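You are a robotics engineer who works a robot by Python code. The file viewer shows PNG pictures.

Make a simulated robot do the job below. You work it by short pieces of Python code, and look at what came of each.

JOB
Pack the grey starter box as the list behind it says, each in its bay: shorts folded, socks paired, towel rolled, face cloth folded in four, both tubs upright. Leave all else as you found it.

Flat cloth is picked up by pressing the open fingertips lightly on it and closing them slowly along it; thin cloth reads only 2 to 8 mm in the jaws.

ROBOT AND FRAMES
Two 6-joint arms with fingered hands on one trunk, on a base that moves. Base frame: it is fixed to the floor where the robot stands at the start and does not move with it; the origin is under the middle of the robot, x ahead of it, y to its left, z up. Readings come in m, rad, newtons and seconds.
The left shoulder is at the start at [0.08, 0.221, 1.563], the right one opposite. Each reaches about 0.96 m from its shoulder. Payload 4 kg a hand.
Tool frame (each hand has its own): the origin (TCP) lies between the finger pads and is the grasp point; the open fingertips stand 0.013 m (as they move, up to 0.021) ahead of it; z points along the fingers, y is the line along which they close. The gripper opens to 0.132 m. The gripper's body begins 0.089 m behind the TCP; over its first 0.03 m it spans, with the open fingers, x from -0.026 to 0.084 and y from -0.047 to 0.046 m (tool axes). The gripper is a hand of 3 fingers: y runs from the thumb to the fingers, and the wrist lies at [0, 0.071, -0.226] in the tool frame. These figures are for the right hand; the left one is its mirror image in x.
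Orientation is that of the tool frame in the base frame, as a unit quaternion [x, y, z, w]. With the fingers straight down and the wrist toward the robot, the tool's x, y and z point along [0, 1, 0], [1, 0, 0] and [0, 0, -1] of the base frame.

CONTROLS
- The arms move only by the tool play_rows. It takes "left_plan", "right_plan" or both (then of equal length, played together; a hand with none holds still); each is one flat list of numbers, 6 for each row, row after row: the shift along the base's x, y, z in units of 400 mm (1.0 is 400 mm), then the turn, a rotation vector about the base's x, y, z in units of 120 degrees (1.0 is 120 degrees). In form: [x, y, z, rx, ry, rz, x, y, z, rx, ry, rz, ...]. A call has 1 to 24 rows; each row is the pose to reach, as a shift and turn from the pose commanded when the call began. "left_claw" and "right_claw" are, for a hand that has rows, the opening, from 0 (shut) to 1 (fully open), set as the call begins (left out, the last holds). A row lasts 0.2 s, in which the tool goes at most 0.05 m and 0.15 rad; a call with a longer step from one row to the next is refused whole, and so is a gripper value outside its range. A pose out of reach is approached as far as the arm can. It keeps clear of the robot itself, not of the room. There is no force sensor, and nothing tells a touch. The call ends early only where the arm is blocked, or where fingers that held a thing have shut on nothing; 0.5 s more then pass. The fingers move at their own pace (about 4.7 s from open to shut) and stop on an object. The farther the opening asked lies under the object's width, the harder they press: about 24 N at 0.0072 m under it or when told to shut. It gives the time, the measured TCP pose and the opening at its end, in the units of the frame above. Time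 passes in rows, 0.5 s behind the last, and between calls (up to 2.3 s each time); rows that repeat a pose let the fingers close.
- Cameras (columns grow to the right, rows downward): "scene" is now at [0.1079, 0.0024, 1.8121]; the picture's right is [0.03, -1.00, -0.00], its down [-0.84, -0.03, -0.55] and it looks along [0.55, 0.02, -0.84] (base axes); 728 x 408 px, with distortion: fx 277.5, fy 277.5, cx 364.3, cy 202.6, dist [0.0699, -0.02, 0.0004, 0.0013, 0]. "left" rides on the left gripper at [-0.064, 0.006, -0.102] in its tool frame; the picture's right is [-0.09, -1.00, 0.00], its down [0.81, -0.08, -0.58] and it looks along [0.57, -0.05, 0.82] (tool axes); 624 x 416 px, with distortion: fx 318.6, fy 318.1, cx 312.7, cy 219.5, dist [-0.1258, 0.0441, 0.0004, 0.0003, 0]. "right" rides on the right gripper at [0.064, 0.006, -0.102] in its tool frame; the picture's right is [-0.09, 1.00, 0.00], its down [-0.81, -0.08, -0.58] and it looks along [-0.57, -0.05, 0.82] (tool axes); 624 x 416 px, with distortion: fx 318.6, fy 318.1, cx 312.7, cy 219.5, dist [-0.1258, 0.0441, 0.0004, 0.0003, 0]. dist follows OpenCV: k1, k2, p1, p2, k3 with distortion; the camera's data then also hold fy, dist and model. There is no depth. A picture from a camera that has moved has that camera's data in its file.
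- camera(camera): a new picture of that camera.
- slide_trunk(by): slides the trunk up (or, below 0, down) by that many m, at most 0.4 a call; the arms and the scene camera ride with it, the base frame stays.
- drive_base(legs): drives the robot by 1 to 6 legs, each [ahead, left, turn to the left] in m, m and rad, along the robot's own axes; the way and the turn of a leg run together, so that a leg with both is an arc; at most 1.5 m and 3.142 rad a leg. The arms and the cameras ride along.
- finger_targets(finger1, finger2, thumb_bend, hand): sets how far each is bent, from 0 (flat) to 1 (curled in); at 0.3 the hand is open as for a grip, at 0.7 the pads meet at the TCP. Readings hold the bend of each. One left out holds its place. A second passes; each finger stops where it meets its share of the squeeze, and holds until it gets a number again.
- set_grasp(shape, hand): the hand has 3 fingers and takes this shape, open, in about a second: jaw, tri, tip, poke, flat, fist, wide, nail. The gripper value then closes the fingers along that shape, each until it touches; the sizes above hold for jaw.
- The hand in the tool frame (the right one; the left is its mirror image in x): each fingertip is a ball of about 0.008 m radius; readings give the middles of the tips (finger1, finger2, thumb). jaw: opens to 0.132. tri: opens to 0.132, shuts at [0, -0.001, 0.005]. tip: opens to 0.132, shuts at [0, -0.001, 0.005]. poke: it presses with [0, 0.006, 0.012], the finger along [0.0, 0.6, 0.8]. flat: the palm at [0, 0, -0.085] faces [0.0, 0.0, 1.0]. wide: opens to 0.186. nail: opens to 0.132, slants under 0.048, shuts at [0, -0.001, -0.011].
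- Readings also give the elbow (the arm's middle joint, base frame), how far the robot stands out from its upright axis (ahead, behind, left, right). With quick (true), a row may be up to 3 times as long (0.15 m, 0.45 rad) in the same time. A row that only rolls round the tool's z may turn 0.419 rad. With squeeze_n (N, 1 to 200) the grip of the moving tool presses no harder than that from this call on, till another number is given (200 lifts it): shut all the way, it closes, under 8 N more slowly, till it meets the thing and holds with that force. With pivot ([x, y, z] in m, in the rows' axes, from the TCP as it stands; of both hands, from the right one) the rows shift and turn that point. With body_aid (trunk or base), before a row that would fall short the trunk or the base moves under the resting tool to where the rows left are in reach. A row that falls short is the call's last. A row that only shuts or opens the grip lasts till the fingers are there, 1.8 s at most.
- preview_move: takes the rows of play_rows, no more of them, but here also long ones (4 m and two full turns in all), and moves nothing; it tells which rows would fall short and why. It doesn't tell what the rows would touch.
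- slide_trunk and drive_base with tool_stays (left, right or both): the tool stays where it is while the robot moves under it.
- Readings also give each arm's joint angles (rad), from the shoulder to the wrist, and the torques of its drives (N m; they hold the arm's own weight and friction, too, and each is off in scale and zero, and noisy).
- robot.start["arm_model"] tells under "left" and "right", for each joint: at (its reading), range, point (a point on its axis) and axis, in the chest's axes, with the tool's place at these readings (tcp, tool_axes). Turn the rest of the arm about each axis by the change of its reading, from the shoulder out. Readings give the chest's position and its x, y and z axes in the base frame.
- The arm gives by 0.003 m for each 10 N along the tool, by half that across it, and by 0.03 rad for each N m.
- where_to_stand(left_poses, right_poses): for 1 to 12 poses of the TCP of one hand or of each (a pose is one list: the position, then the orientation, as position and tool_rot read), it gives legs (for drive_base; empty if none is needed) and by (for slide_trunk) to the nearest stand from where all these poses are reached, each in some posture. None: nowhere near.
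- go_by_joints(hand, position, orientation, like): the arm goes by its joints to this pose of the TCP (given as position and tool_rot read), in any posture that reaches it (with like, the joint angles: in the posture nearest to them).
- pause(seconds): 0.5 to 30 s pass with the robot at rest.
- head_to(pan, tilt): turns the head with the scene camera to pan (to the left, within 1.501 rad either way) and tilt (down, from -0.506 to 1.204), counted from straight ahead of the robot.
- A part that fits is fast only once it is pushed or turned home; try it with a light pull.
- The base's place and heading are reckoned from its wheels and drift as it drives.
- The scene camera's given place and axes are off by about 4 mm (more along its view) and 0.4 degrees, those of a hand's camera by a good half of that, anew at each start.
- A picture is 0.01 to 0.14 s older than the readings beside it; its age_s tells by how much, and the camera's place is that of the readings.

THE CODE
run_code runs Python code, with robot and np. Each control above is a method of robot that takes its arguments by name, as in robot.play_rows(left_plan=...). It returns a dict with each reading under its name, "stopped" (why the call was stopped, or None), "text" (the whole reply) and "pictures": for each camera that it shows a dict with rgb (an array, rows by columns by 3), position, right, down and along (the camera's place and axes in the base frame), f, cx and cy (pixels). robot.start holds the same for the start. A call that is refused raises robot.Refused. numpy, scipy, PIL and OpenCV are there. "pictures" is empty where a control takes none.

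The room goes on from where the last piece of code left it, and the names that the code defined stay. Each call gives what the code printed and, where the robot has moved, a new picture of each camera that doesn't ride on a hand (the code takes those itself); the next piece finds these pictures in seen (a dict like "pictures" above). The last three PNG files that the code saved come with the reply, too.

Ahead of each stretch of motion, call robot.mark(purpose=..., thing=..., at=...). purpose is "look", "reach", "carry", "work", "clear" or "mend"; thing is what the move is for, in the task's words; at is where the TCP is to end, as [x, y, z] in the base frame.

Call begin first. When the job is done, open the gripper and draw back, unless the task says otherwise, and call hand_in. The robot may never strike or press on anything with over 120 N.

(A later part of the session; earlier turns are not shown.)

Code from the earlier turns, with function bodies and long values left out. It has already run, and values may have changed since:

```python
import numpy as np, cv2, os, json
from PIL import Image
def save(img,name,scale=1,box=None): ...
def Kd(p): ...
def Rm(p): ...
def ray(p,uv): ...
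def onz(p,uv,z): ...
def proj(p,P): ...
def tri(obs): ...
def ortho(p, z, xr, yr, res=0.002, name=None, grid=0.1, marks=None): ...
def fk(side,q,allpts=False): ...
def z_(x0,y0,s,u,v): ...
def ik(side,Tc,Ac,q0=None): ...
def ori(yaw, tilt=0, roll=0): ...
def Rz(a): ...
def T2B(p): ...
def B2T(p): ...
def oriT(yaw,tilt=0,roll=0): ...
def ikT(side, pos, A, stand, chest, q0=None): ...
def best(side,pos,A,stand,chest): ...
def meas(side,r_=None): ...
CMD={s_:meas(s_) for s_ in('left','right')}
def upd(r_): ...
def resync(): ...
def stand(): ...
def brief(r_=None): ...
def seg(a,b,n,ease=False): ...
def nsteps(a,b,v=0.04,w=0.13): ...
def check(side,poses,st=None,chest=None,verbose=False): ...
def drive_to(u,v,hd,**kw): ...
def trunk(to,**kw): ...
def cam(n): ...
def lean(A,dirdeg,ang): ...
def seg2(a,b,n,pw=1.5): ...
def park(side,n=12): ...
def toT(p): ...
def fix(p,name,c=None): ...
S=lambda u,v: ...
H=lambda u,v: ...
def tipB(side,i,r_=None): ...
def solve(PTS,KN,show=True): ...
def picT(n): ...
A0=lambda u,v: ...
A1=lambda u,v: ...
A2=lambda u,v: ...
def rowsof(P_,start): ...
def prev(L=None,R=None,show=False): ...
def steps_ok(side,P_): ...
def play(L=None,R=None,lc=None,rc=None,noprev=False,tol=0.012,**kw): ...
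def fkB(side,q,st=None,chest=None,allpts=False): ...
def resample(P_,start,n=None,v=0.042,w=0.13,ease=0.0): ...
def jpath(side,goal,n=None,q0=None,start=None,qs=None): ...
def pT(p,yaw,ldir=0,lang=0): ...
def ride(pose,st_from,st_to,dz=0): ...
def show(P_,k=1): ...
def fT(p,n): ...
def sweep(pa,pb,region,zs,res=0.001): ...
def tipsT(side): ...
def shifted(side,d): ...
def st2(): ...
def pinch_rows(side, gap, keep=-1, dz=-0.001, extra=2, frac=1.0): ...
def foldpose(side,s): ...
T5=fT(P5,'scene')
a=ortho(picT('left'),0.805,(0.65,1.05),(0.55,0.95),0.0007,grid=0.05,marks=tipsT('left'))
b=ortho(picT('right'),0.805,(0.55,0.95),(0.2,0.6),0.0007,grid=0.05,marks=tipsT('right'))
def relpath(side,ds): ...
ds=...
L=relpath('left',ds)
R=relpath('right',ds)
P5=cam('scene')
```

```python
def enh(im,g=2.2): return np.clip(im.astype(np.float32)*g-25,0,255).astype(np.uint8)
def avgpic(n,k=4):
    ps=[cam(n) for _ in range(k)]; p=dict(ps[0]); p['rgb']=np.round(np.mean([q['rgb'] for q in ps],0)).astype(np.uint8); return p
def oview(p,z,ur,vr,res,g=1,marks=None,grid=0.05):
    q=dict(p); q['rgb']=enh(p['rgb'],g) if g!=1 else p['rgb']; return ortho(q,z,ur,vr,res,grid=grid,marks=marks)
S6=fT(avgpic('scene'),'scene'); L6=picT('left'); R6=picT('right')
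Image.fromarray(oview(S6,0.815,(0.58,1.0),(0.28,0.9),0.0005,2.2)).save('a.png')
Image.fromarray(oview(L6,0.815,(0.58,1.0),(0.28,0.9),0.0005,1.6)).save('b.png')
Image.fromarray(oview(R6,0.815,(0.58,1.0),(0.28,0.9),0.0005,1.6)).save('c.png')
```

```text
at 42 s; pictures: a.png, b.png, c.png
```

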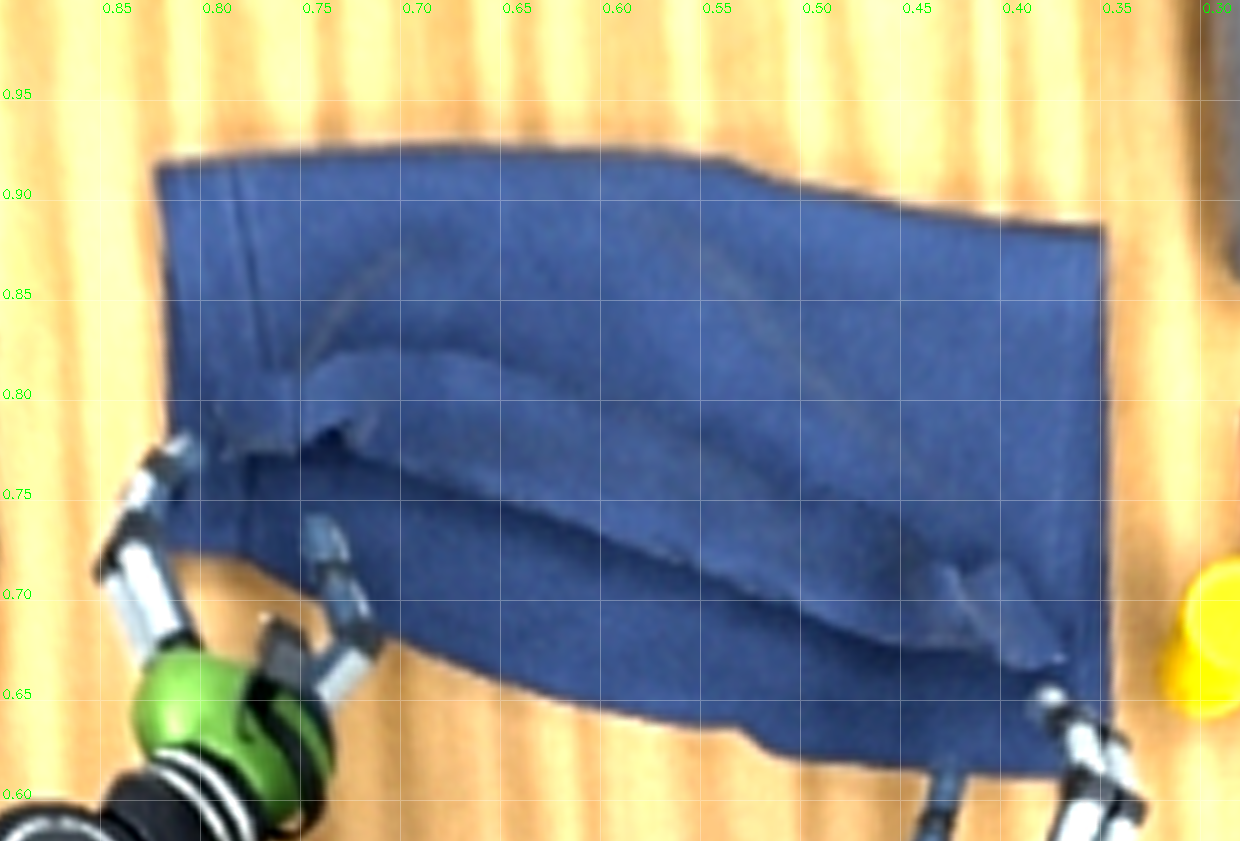

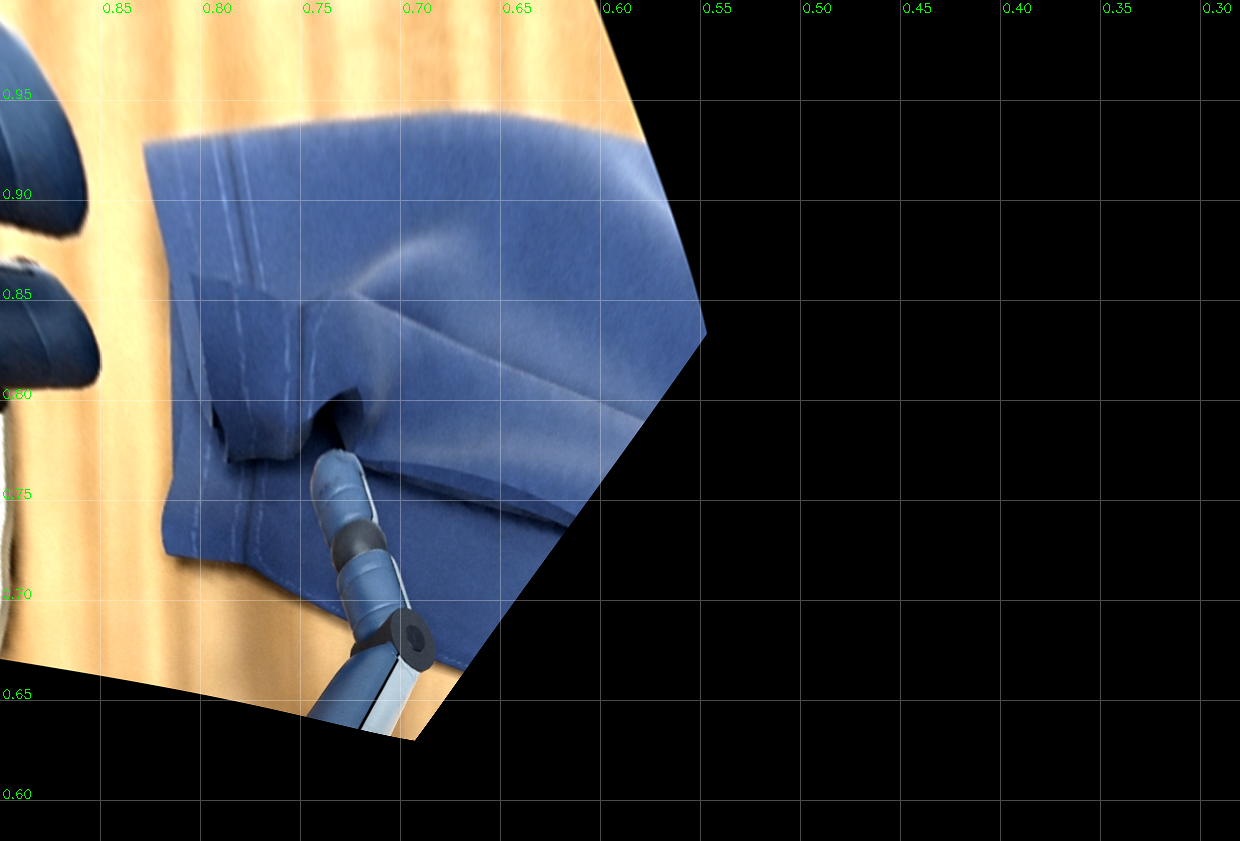

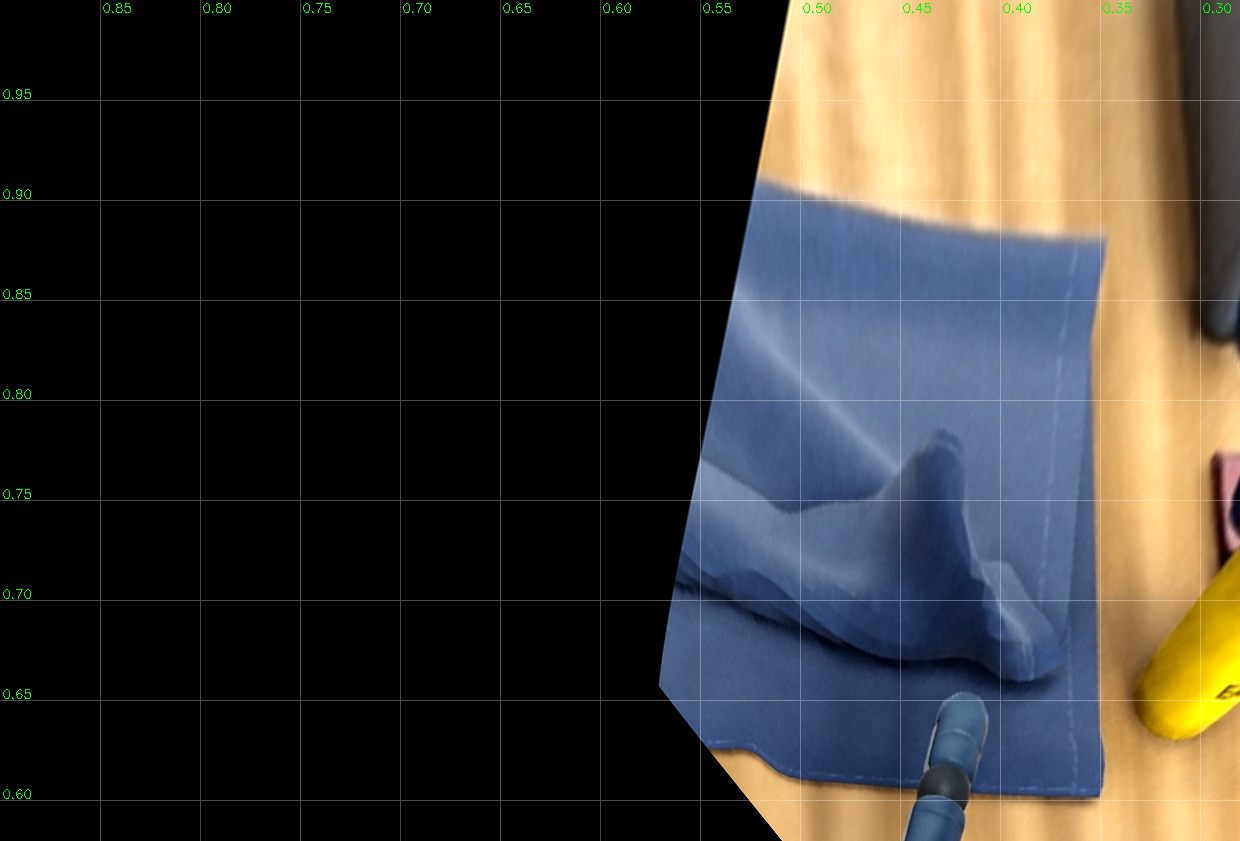

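```python
for ch in (1.50,1.53,1.56,1.585):
  for ln in (0,10):
    o=[]
    for s_,pts,yaw in(('right',[[0.715,0.43,0.89],[0.705,0.432,0.84],[0.63,0.44,0.835]],-35),('left',[[0.80,0.735,0.89],[0.79,0.735,0.84],[0.71,0.73,0.835]],10)):
        for p_ in pts:
            q,e=ikT(s_,p_,pT(p_,yaw,0,ln)[1],stand(),ch,np.array([0,0.5,0,0.8,0.3,-1.8,0.5])); o.append((round(q[5],2),round(e,3)))
    print(ch,ln,np.array(o).ravel())
```

```text
1.5 0 [-2.     0.02  -1.96   0.    -1.97   0.    -2.     0.016 -1.9    0.    -2.     0.021]
1.5 10 [-1.98   0.    -1.85   0.    -1.84   0.    -2.     0.011 -1.9    0.    -1.99   0.   ]
1.53 0 [-2.     0.002 -1.87   0.    -1.89   0.    -1.96   0.    -1.66   0.004 -1.98   0.   ]
1.53 10 [-1.9   0.   -1.76  0.   -1.76  0.   -1.95  0.   -1.78  0.   -1.89  0.  ]
1.56 0 [-1.92   0.    -1.76   0.    -1.81   0.    -1.7    0.001 -1.57   0.017 -1.86   0.   ]
1.56 10 [-1.82  0.   -1.67  0.   -1.67  0.   -1.83  0.   -1.62  0.   -1.79  0.  ]
1.585 0 [-1.84   0.    -1.66   0.    -1.73   0.    -1.63   0.011 -1.5    0.029 -1.72   0.   ]
1.585 10 [-1.74   0.    -1.59   0.    -1.6    0.    -1.72   0.    -1.4    0.005 -1.69   0.   ]
at 42 s; pictures: none, as the robot has not moved
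```

```python
robot.mark(purpose="mend",thing="shorts: side edge folded back",at=list(T2B([0.70,0.447,0.89])))
trunk(1.54); resync()
gR=pT([0.70,0.447,0.895],-30,0,5); gL=pT([0.79,0.73,0.895],8,0,5)
R=jpath('right',gR,12,q0=[0,0.3,0,1.0,0.3,-1.8,0.5]); L=jpath('left',gL,12,q0=[0,0.3,0,1.0,0.1,-1.8,0.2]); n=max(len(L),len(R))
R=resample(R,CMD['right'],n); L=resample(L,CMD['left'],n); show(R,2); show(L,2)
play(L,R); brief()
L7=picT('left');R7=picT('right')
save(L7['rgb'],'l.png',2); save(R7['rgb'],'r.png',2)
```

```text
[0.609 0.42  0.957] z [ 0.95  0.01 -0.31] y [ 0.24 -0.64  0.73]
    [0.632 0.437 0.907] z [ 0.86  0.02 -0.5 ] y [ 0.4  -0.63  0.67]
    [0.652 0.451 0.872] z [ 0.74  0.03 -0.68] y [ 0.55 -0.61  0.57]
    [0.669 0.459 0.855] z [ 0.58  0.04 -0.82] y [ 0.67 -0.59  0.45]
    [0.682 0.46  0.857] z [ 0.39  0.03 -0.92] y [ 0.77 -0.56  0.31]
    [0.694 0.453 0.877] z [ 0.19  0.02 -0.98] y [ 0.84 -0.52  0.15]
    [0.721 0.741 0.962] z [ 0.95 -0.08 -0.29] y [0.24 0.77 0.59]
    [0.746 0.715 0.915] z [ 0.86 -0.22 -0.45] y [0.47 0.67 0.57]
    [0.762 0.701 0.88 ] z [ 0.72 -0.29 -0.63] y [0.66 0.54 0.51]
    [0.773 0.699 0.86 ] z [ 0.55 -0.29 -0.78] y [0.81 0.4  0.42]
    [0.78  0.707 0.858] z [ 0.36 -0.22 -0.91] y [0.91 0.27 0.3 ]
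    [0.787 0.721 0.877] z [ 0.18 -0.08 -0.98] y [0.97 0.17 0.16]
t 47.0 stopped None stand [0.217 0.551 0.286] chest 1.5398
  left T [0.79  0.731 0.894] err [ 0.3  0.8 -0.5] rot 0.4 gap 0.0506 q [-0.06  0.49  0.    0.9   0.14 -1.98  0.21]
  right T [0.7   0.447 0.896] err [-0.2  0.4  1.4] rot 0.5 gap 0.0504 q [-0.18  0.18  0.    1.36  0.46 -1.96  0.78]
at 47 s; pictures: scene, l.png, r.png
```

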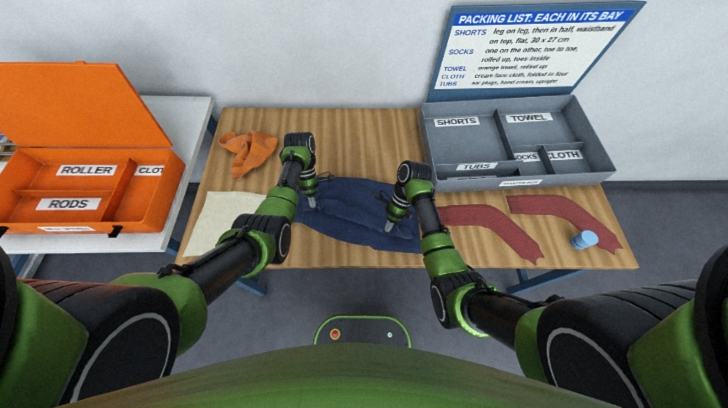

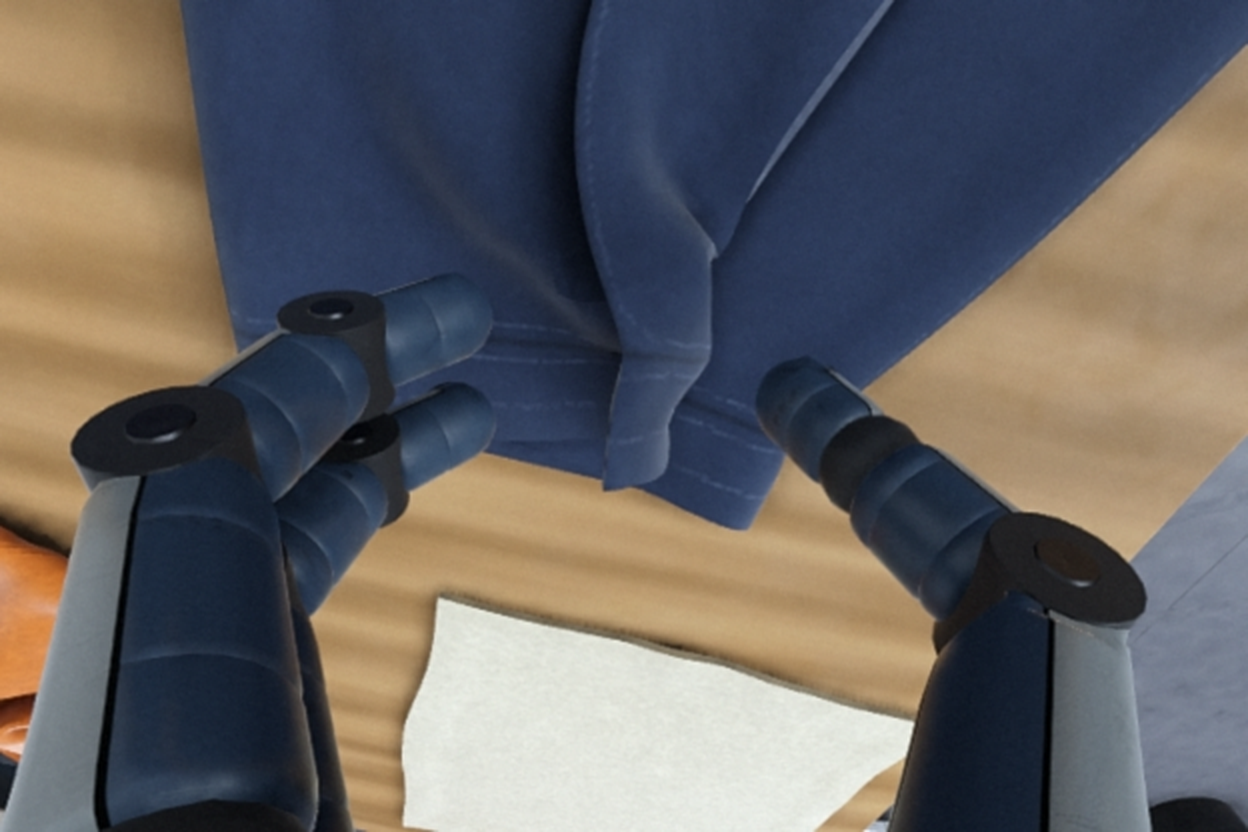

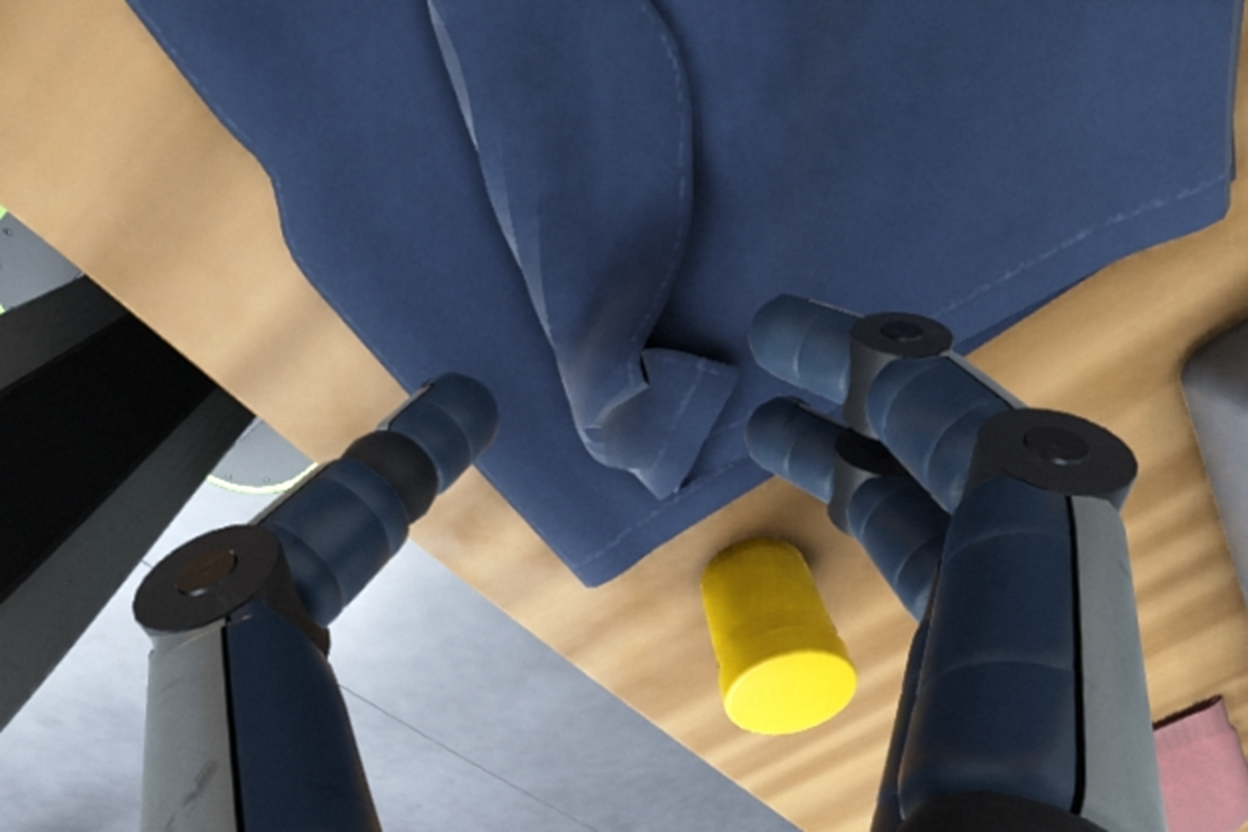

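```python
a=oview(L7,0.845,(0.68,0.90),(0.62,0.86),0.0004,1.5,marks=tipsT('left'))
b=oview(R7,0.845,(0.58,0.80),(0.32,0.56),0.0004,1.5,marks=tipsT('right'))
c=oview(L6,0.845,(0.68,0.90),(0.62,0.86),0.0004,1.5)
d=oview(R6,0.845,(0.58,0.80),(0.32,0.56),0.0004,1.5)
Image.fromarray(np.vstack([np.hstack([a[:548,:598],b[:548,:598]]),np.hstack([c[:548,:598],d[:548,:598]])])).save('a.png')
```

```text
at 47 s; pictures: a.png
```

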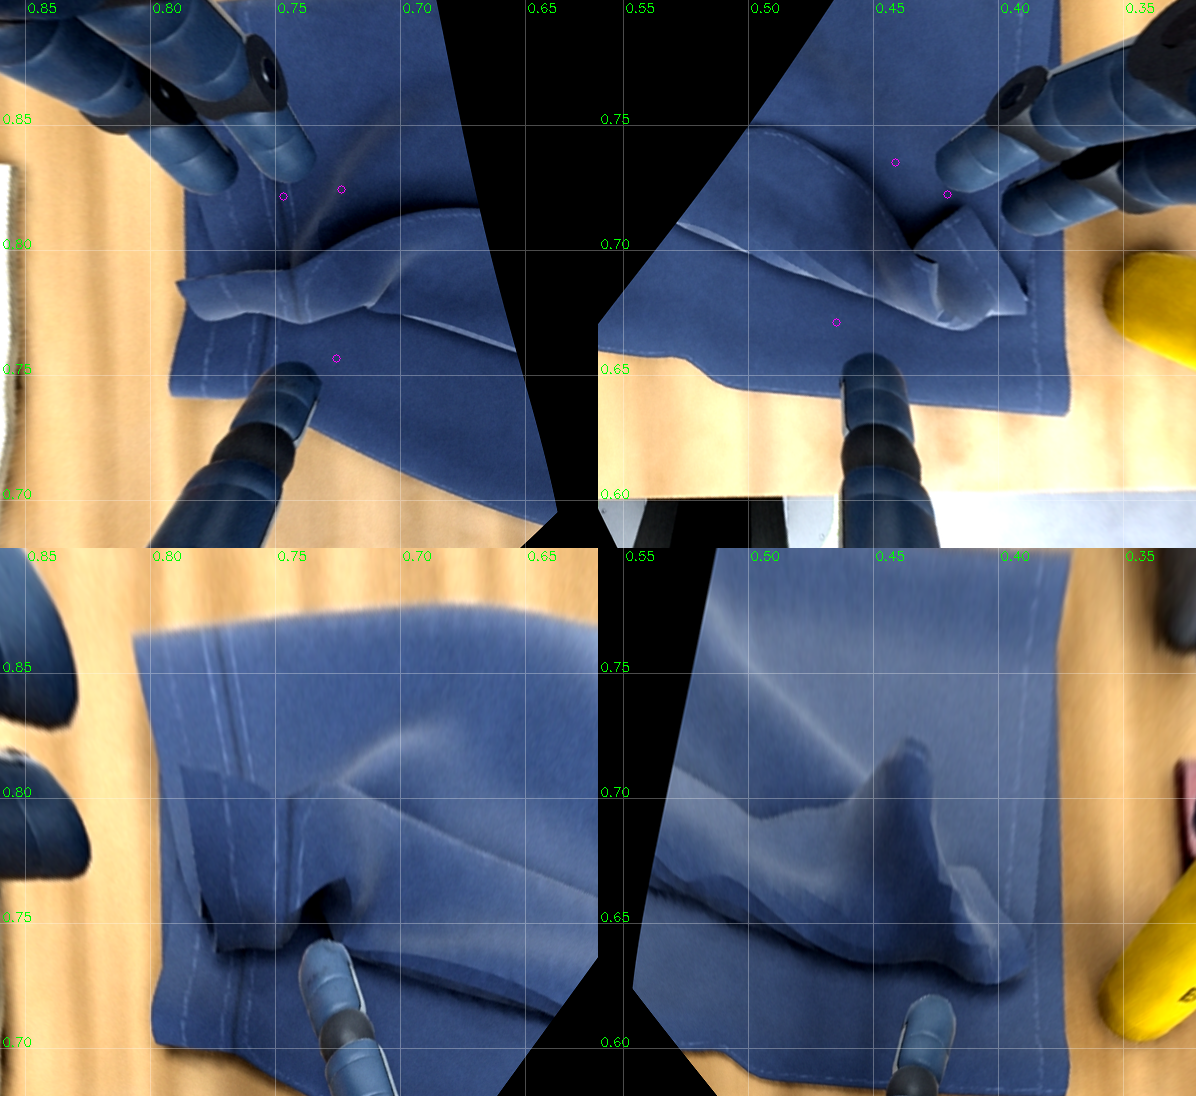

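```python
def tcp_from_fingers(fm,A,gap): return T2B(fm)-A@np.array([0,gap/2+0.008,0.0055])
AL=CMD['left'][1]; AR=CMD['right'][1]
fL0=np.array([0.832,0.722,0.830]); fL1=np.array([0.787,0.722,0.843]); fR0=np.array([0.753,0.446,0.824]); fR1=np.array([0.690,0.452,0.841])
def down(side,g,n=7):
    p0,A=CMD[side]; out=[]
    for k in np.arange(1,n+1)/n:
        p_=p0+(g-p0)*min(1,k*2); p_[2]=p0[2]+(g[2]-p0[2])*(0.5-0.5*np.cos(np.pi*k)); out.append((p_,A))
    return out
L=down('left',tcp_from_fingers(fL0,AL,0.08)); R=down('right',tcp_from_fingers(fR0,AR,0.08))
play(L,R,lc=0.08/0.132,rc=0.08/0.132)
save(cam('left')['rgb'],'l0.png',1.3); save(cam('right')['rgb'],'r0.png',1.3)
n=14; L=[];R=[]
for k in np.arange(1,n+1)/n:
    g=0.08*(1-k); kk=np.array([k,k,k**1.5])
    L.append((tcp_from_fingers(fL0+(fL1-fL0)*kk,AL,g),AL)); R.append((tcp_from_fingers(fR0+(fR1-fR0)*kk,AR,g),AR))
play(L+[L[-1]],R+[R[-1]],lc=0,rc=0); brief()
a=np.hstack([np.array(Image.open('l0.png')),np.array(Image.open('r0.png'))]); Image.fromarray(a).save('a.png')
save(cam('left')['rgb'],'l.png',2); save(cam('right')['rgb'],'r.png',2)
```

```text
t 53.3 stopped None stand [0.217 0.551 0.286] chest 1.5397
  left T [0.779 0.721 0.849] err [0.5 0.2 0.8] rot 0.5 gap 0.0 q [-0.08  0.52  0.    0.7   0.14 -1.81  0.21]
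  right T [0.683 0.456 0.848] err [ 0.4 -0.1  1.8] rot 0.4 gap 0.0 q [-0.21  0.17  0.    1.23  0.45 -1.83  0.74]
at 54 s; pictures: scene, a.png, l.png, r.png
```

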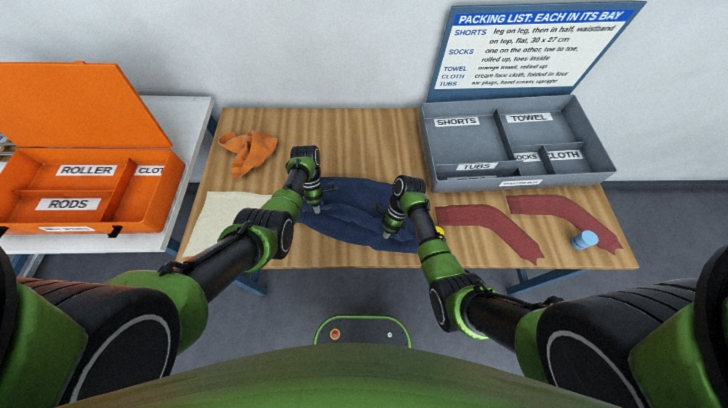

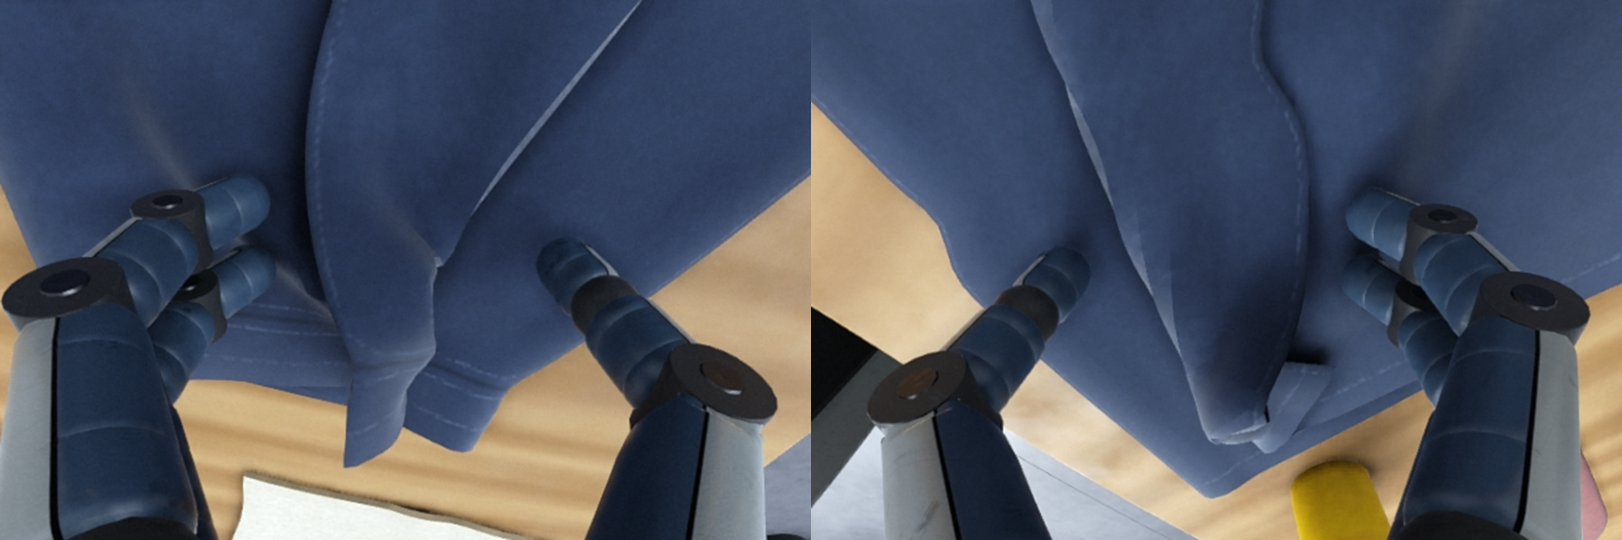

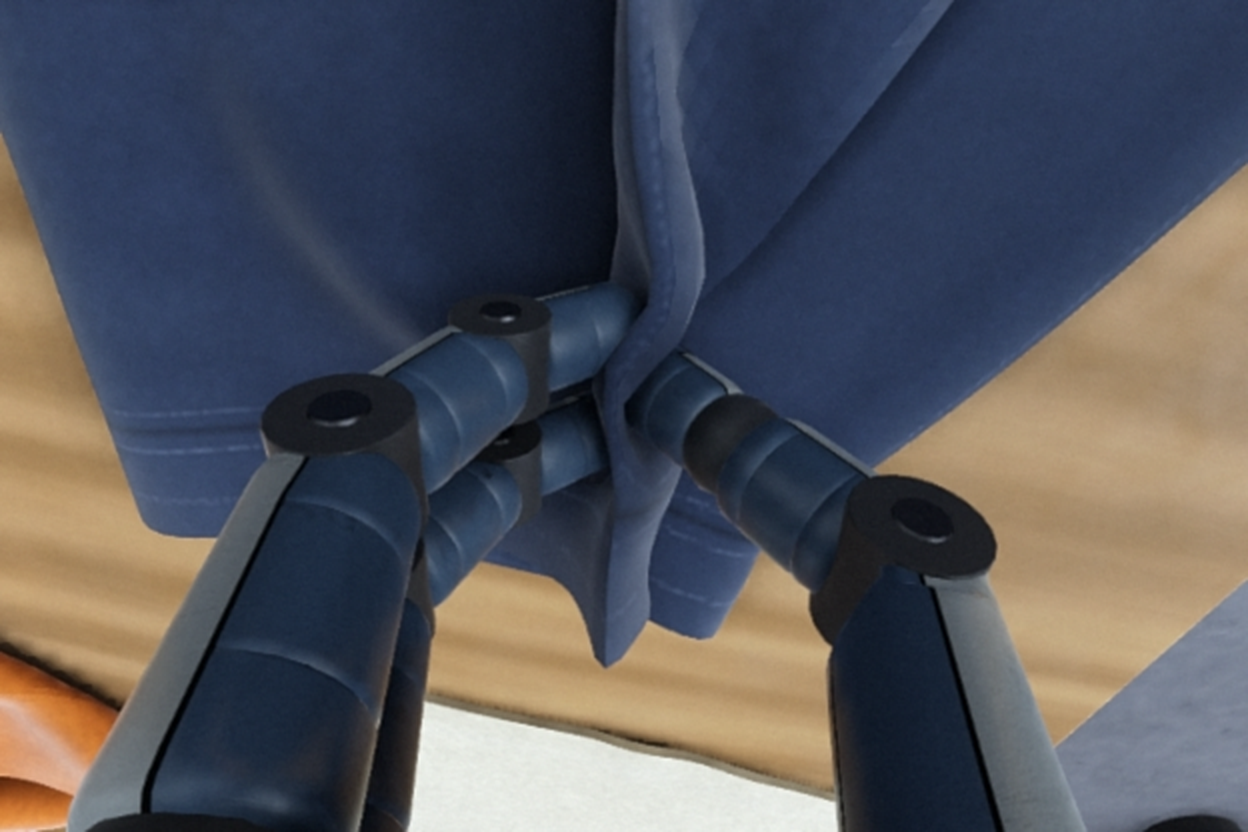

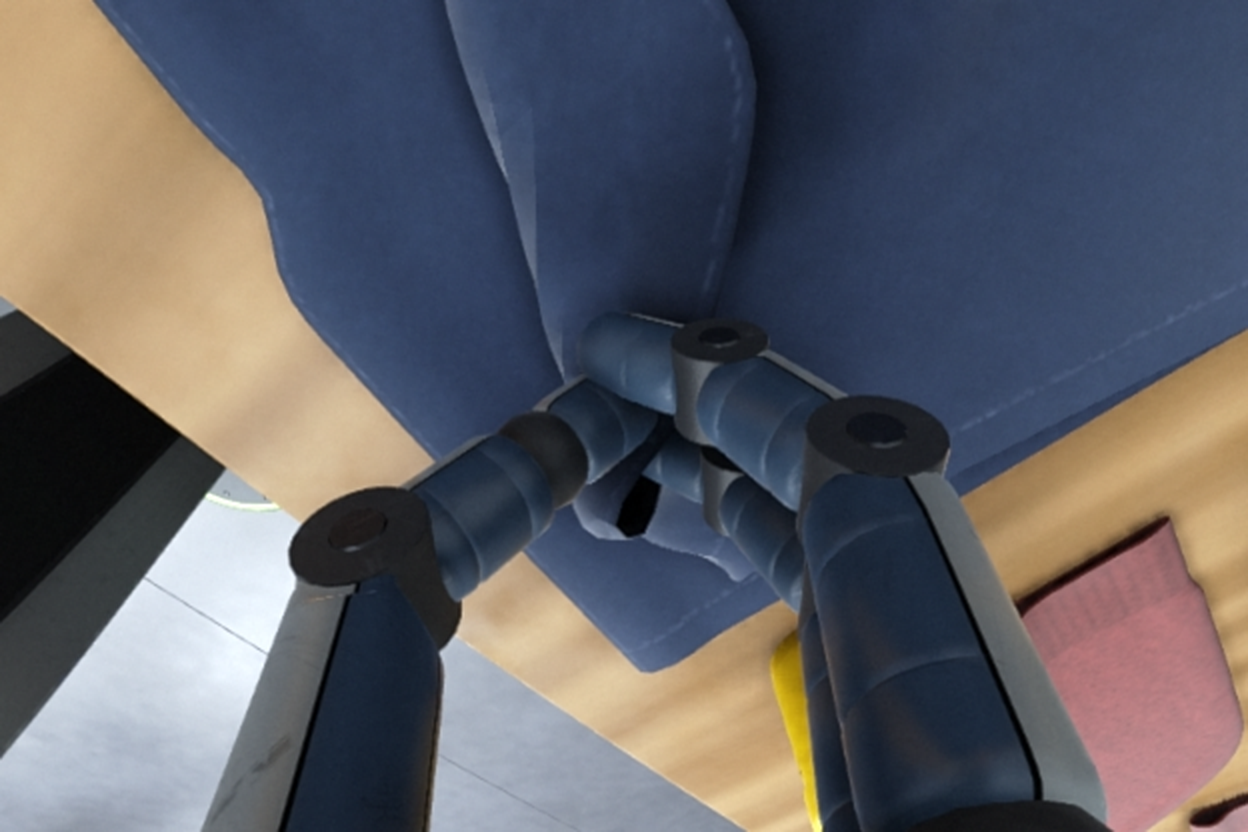

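```python
L=resample([pT([0.755,0.722,0.856],8,0,15),pT([0.725,0.722,0.848],8,0,30),pT([0.708,0.722,0.834],8,0,40)],CMD['left'],8)
R=resample([pT([0.665,0.452,0.853],-30,0,15),pT([0.645,0.447,0.845],-30,0,30),pT([0.632,0.445,0.834],-30,0,40)],CMD['right'],8)
check('left',L);check('right',R)
play(L,R); brief()
save(cam('left')['rgb'],'l.png',1.6); save(cam('right')['rgb'],'r.png',1.6)
Image.fromarray(oview(fT(avgpic('scene'),'scene'),0.815,(0.55,1.0),(0.28,0.9),0.0006,2.2)).save('a.png')
```

```text
left worst 0.0 jump 0.18 min [-0.13 -0.12  0.    0.92  0.09 -1.84  0.21] max [-0.09  0.4   0.    1.48  0.14 -1.34  0.22]
right worst 0.0 jump 0.12 min [-0.33 -0.31  0.    1.33  0.31 -1.79  0.63] max [-0.22  0.09  0.    1.62  0.43 -1.16  0.73]
t 57.0 stopped None stand [0.217 0.551 0.286] chest 1.5397
  left T [0.708 0.722 0.834] err [ 0.1  0.1 -0.2] rot 0.2 gap 0.0 q [-0.13 -0.12  0.    1.47  0.09 -1.33  0.22]
  right T [0.632 0.445 0.836] err [0.3 0.1 2. ] rot 0.2 gap 0.0 q [-0.32 -0.3   0.    1.62  0.32 -1.16  0.63]
at 57 s; pictures: scene, l.png, r.png, a.png
```

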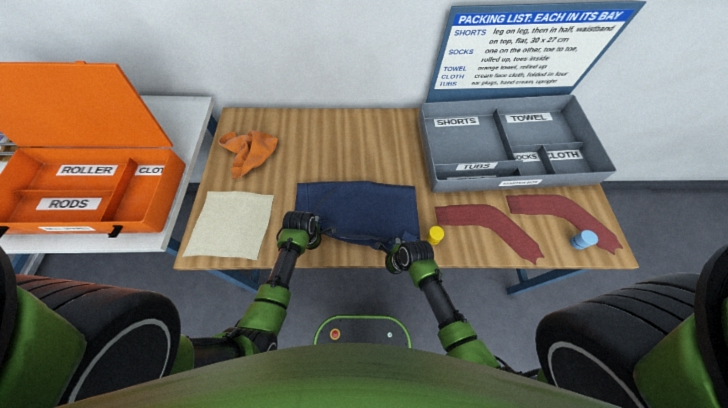

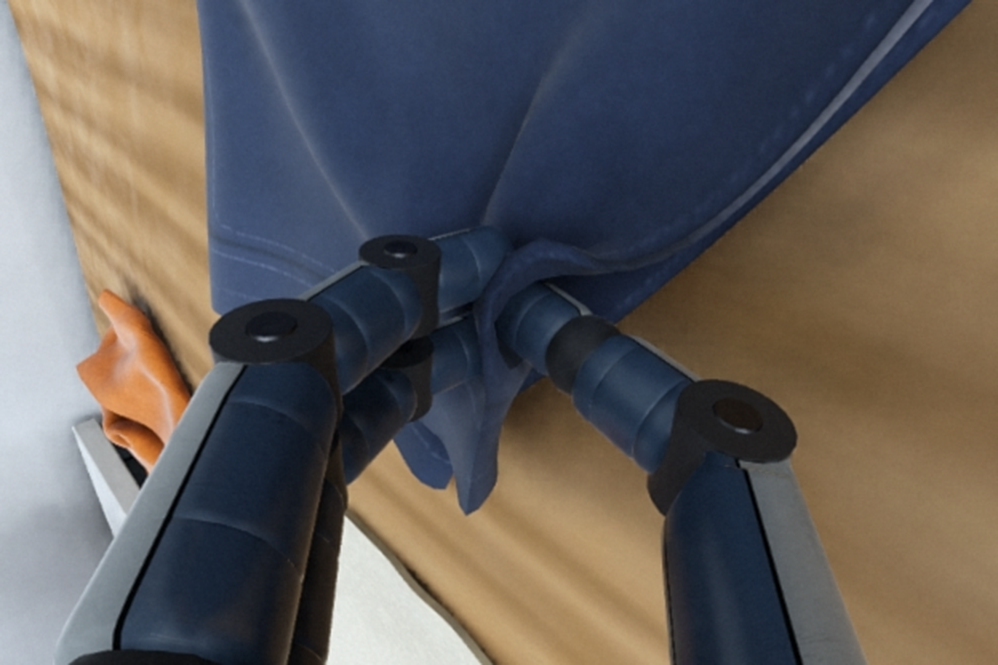

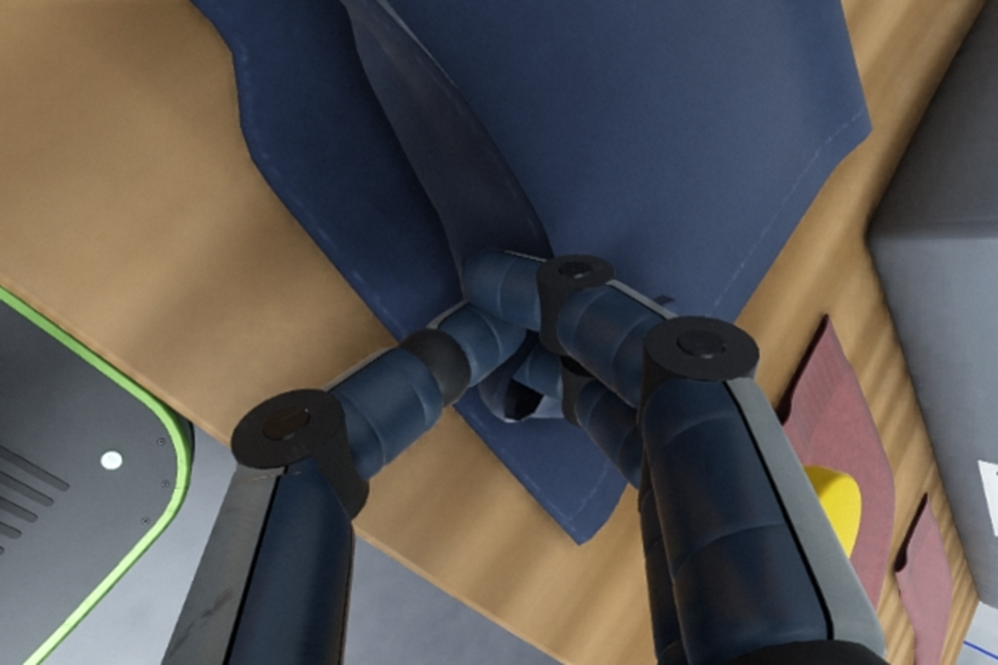

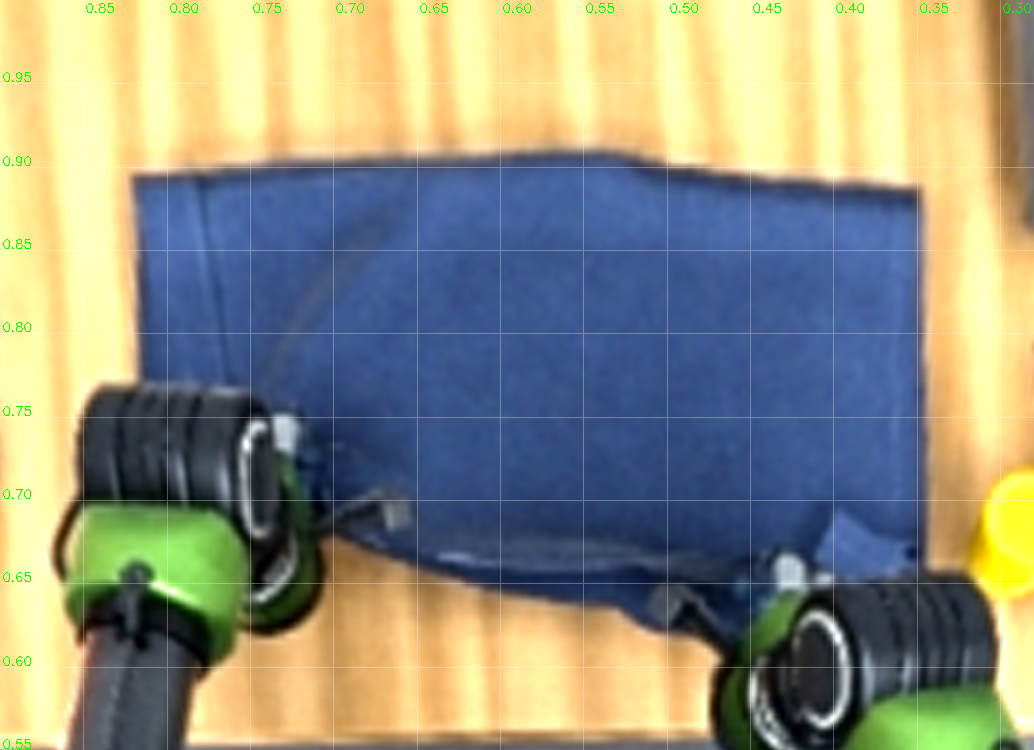

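```python
L7=picT('left');R7=picT('right')
a=oview(L7,0.806,(0.62,0.98),(0.60,0.88),0.0005,1.5,marks=tipsT('left'))
b=oview(R7,0.806,(0.58,0.94),(0.30,0.58),0.0005,1.5,marks=tipsT('right'))
Image.fromarray(np.hstack([a[:718],b[:718]])).save('a.png')
```

```text
at 57 s; pictures: a.png
```

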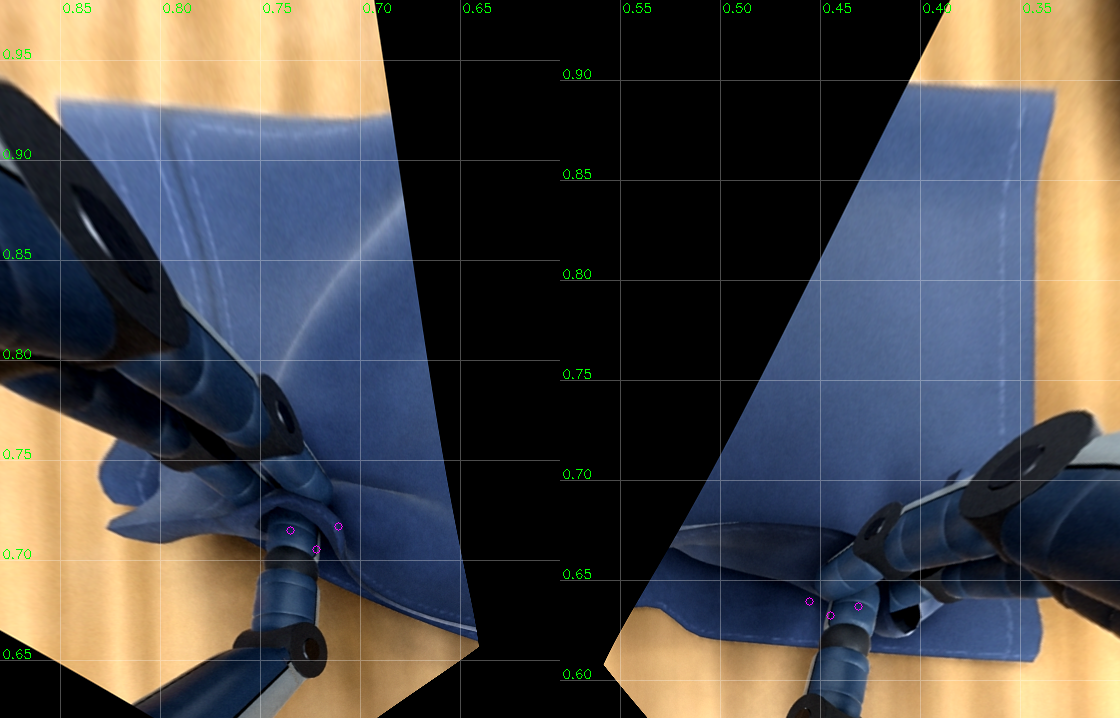

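```python
robot.mark(purpose="clear",thing="shorts",at=list(T2B([0.58,0.445,0.885])))
L=relpath('left',[[0.006,0.006,0],[0.013,0.012,0]]); R=relpath('right',[[-0.004,-0.003,-0.001],[-0.008,-0.006,-0.002]])
play(L,R)
ds=[[0,0,0.001],[-0.001,0,0.003],[-0.003,0,0.005],[-0.008,0,0.007],[-0.018,0,0.010],[-0.03,0,0.018],[-0.04,0,0.032],[-0.045,0,0.05]]
play(relpath('left',ds),relpath('right',ds),lc=0.05/0.132,rc=0.05/0.132); brief()
L7=picT('left');R7=picT('right')
save(L7['rgb'],'l.png',1.6); save(R7['rgb'],'r.png',1.6)
S7=fT(avgpic('scene'),'scene');Image.fromarray(oview(S7,0.812,(0.55,1.0),(0.28,0.9),0.0006,2.2)).save('a.png')
```

```text
t 61.1 stopped None stand [0.217 0.551 0.286] chest 1.5397
  left T [0.677 0.734 0.884] err [ 0.7  0.1 -0.2] rot 0.2 gap 0.0506 q [-0.1  -0.24  0.    1.73  0.09 -1.48  0.2 ]
  right T [0.579 0.439 0.884] err [-0.3 -0.   2.3] rot 0.2 gap 0.0512 q [-0.38 -0.48  0.    1.88  0.3  -1.23  0.72]
at 61 s; pictures: scene, l.png, r.png, a.png
```

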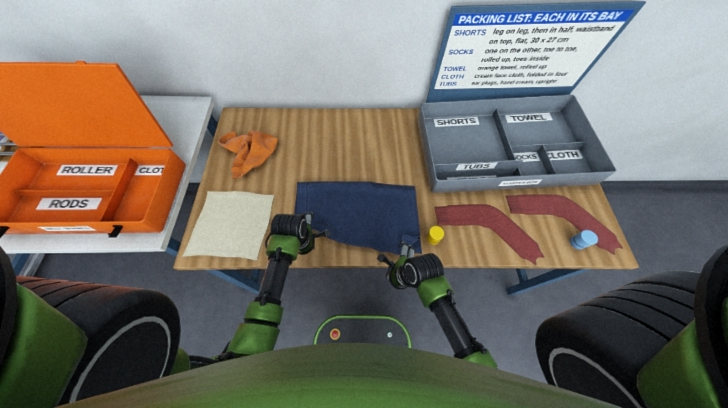

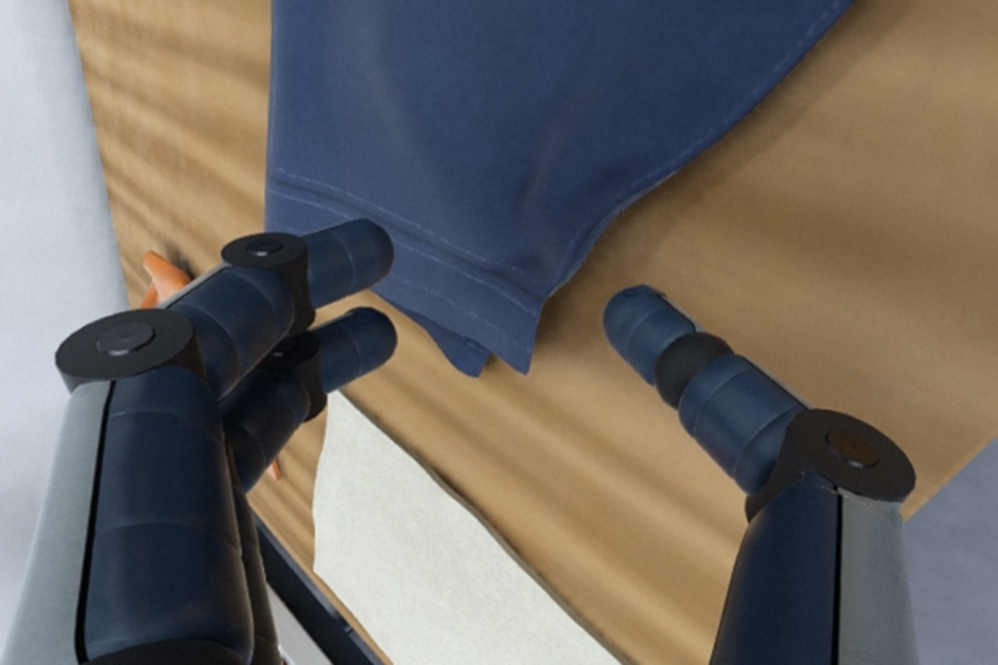

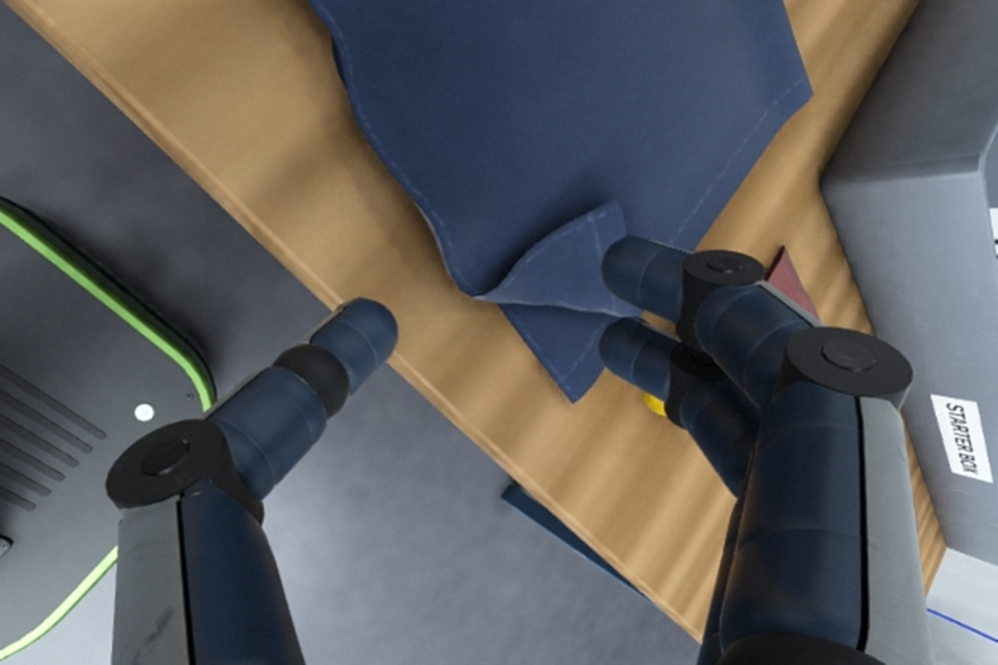

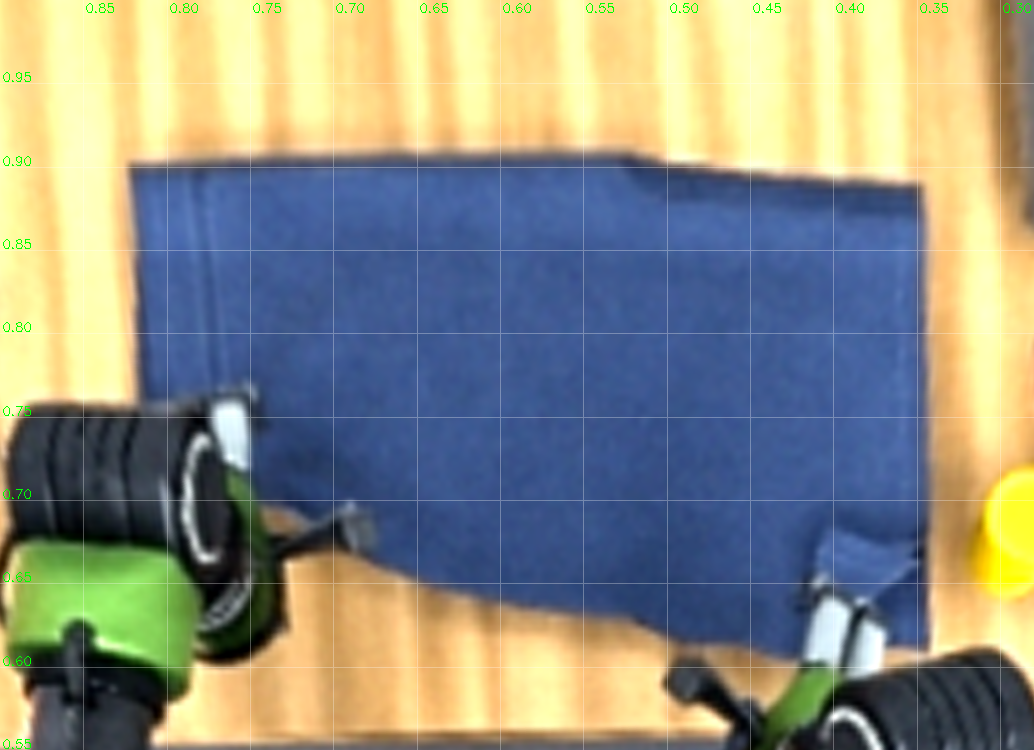

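```python
print('tip',tri([(R7,(619/1.6-0.5,201/1.6-0.5)),(S7,proj(S7,[0.683,0.41,0.812])[0])]))
b=oview(R7,0.812,(0.55,0.80),(0.27,0.52),0.0003,1.5,marks=tipsT('right'))
Image.fromarray(b).save('a.png')
```

```text
tip (array([0.674, 0.411, 0.832]), [array([ 0.3, -3.7]), array([0.5, 0.4])])
at 61 s; pictures: a.png
```

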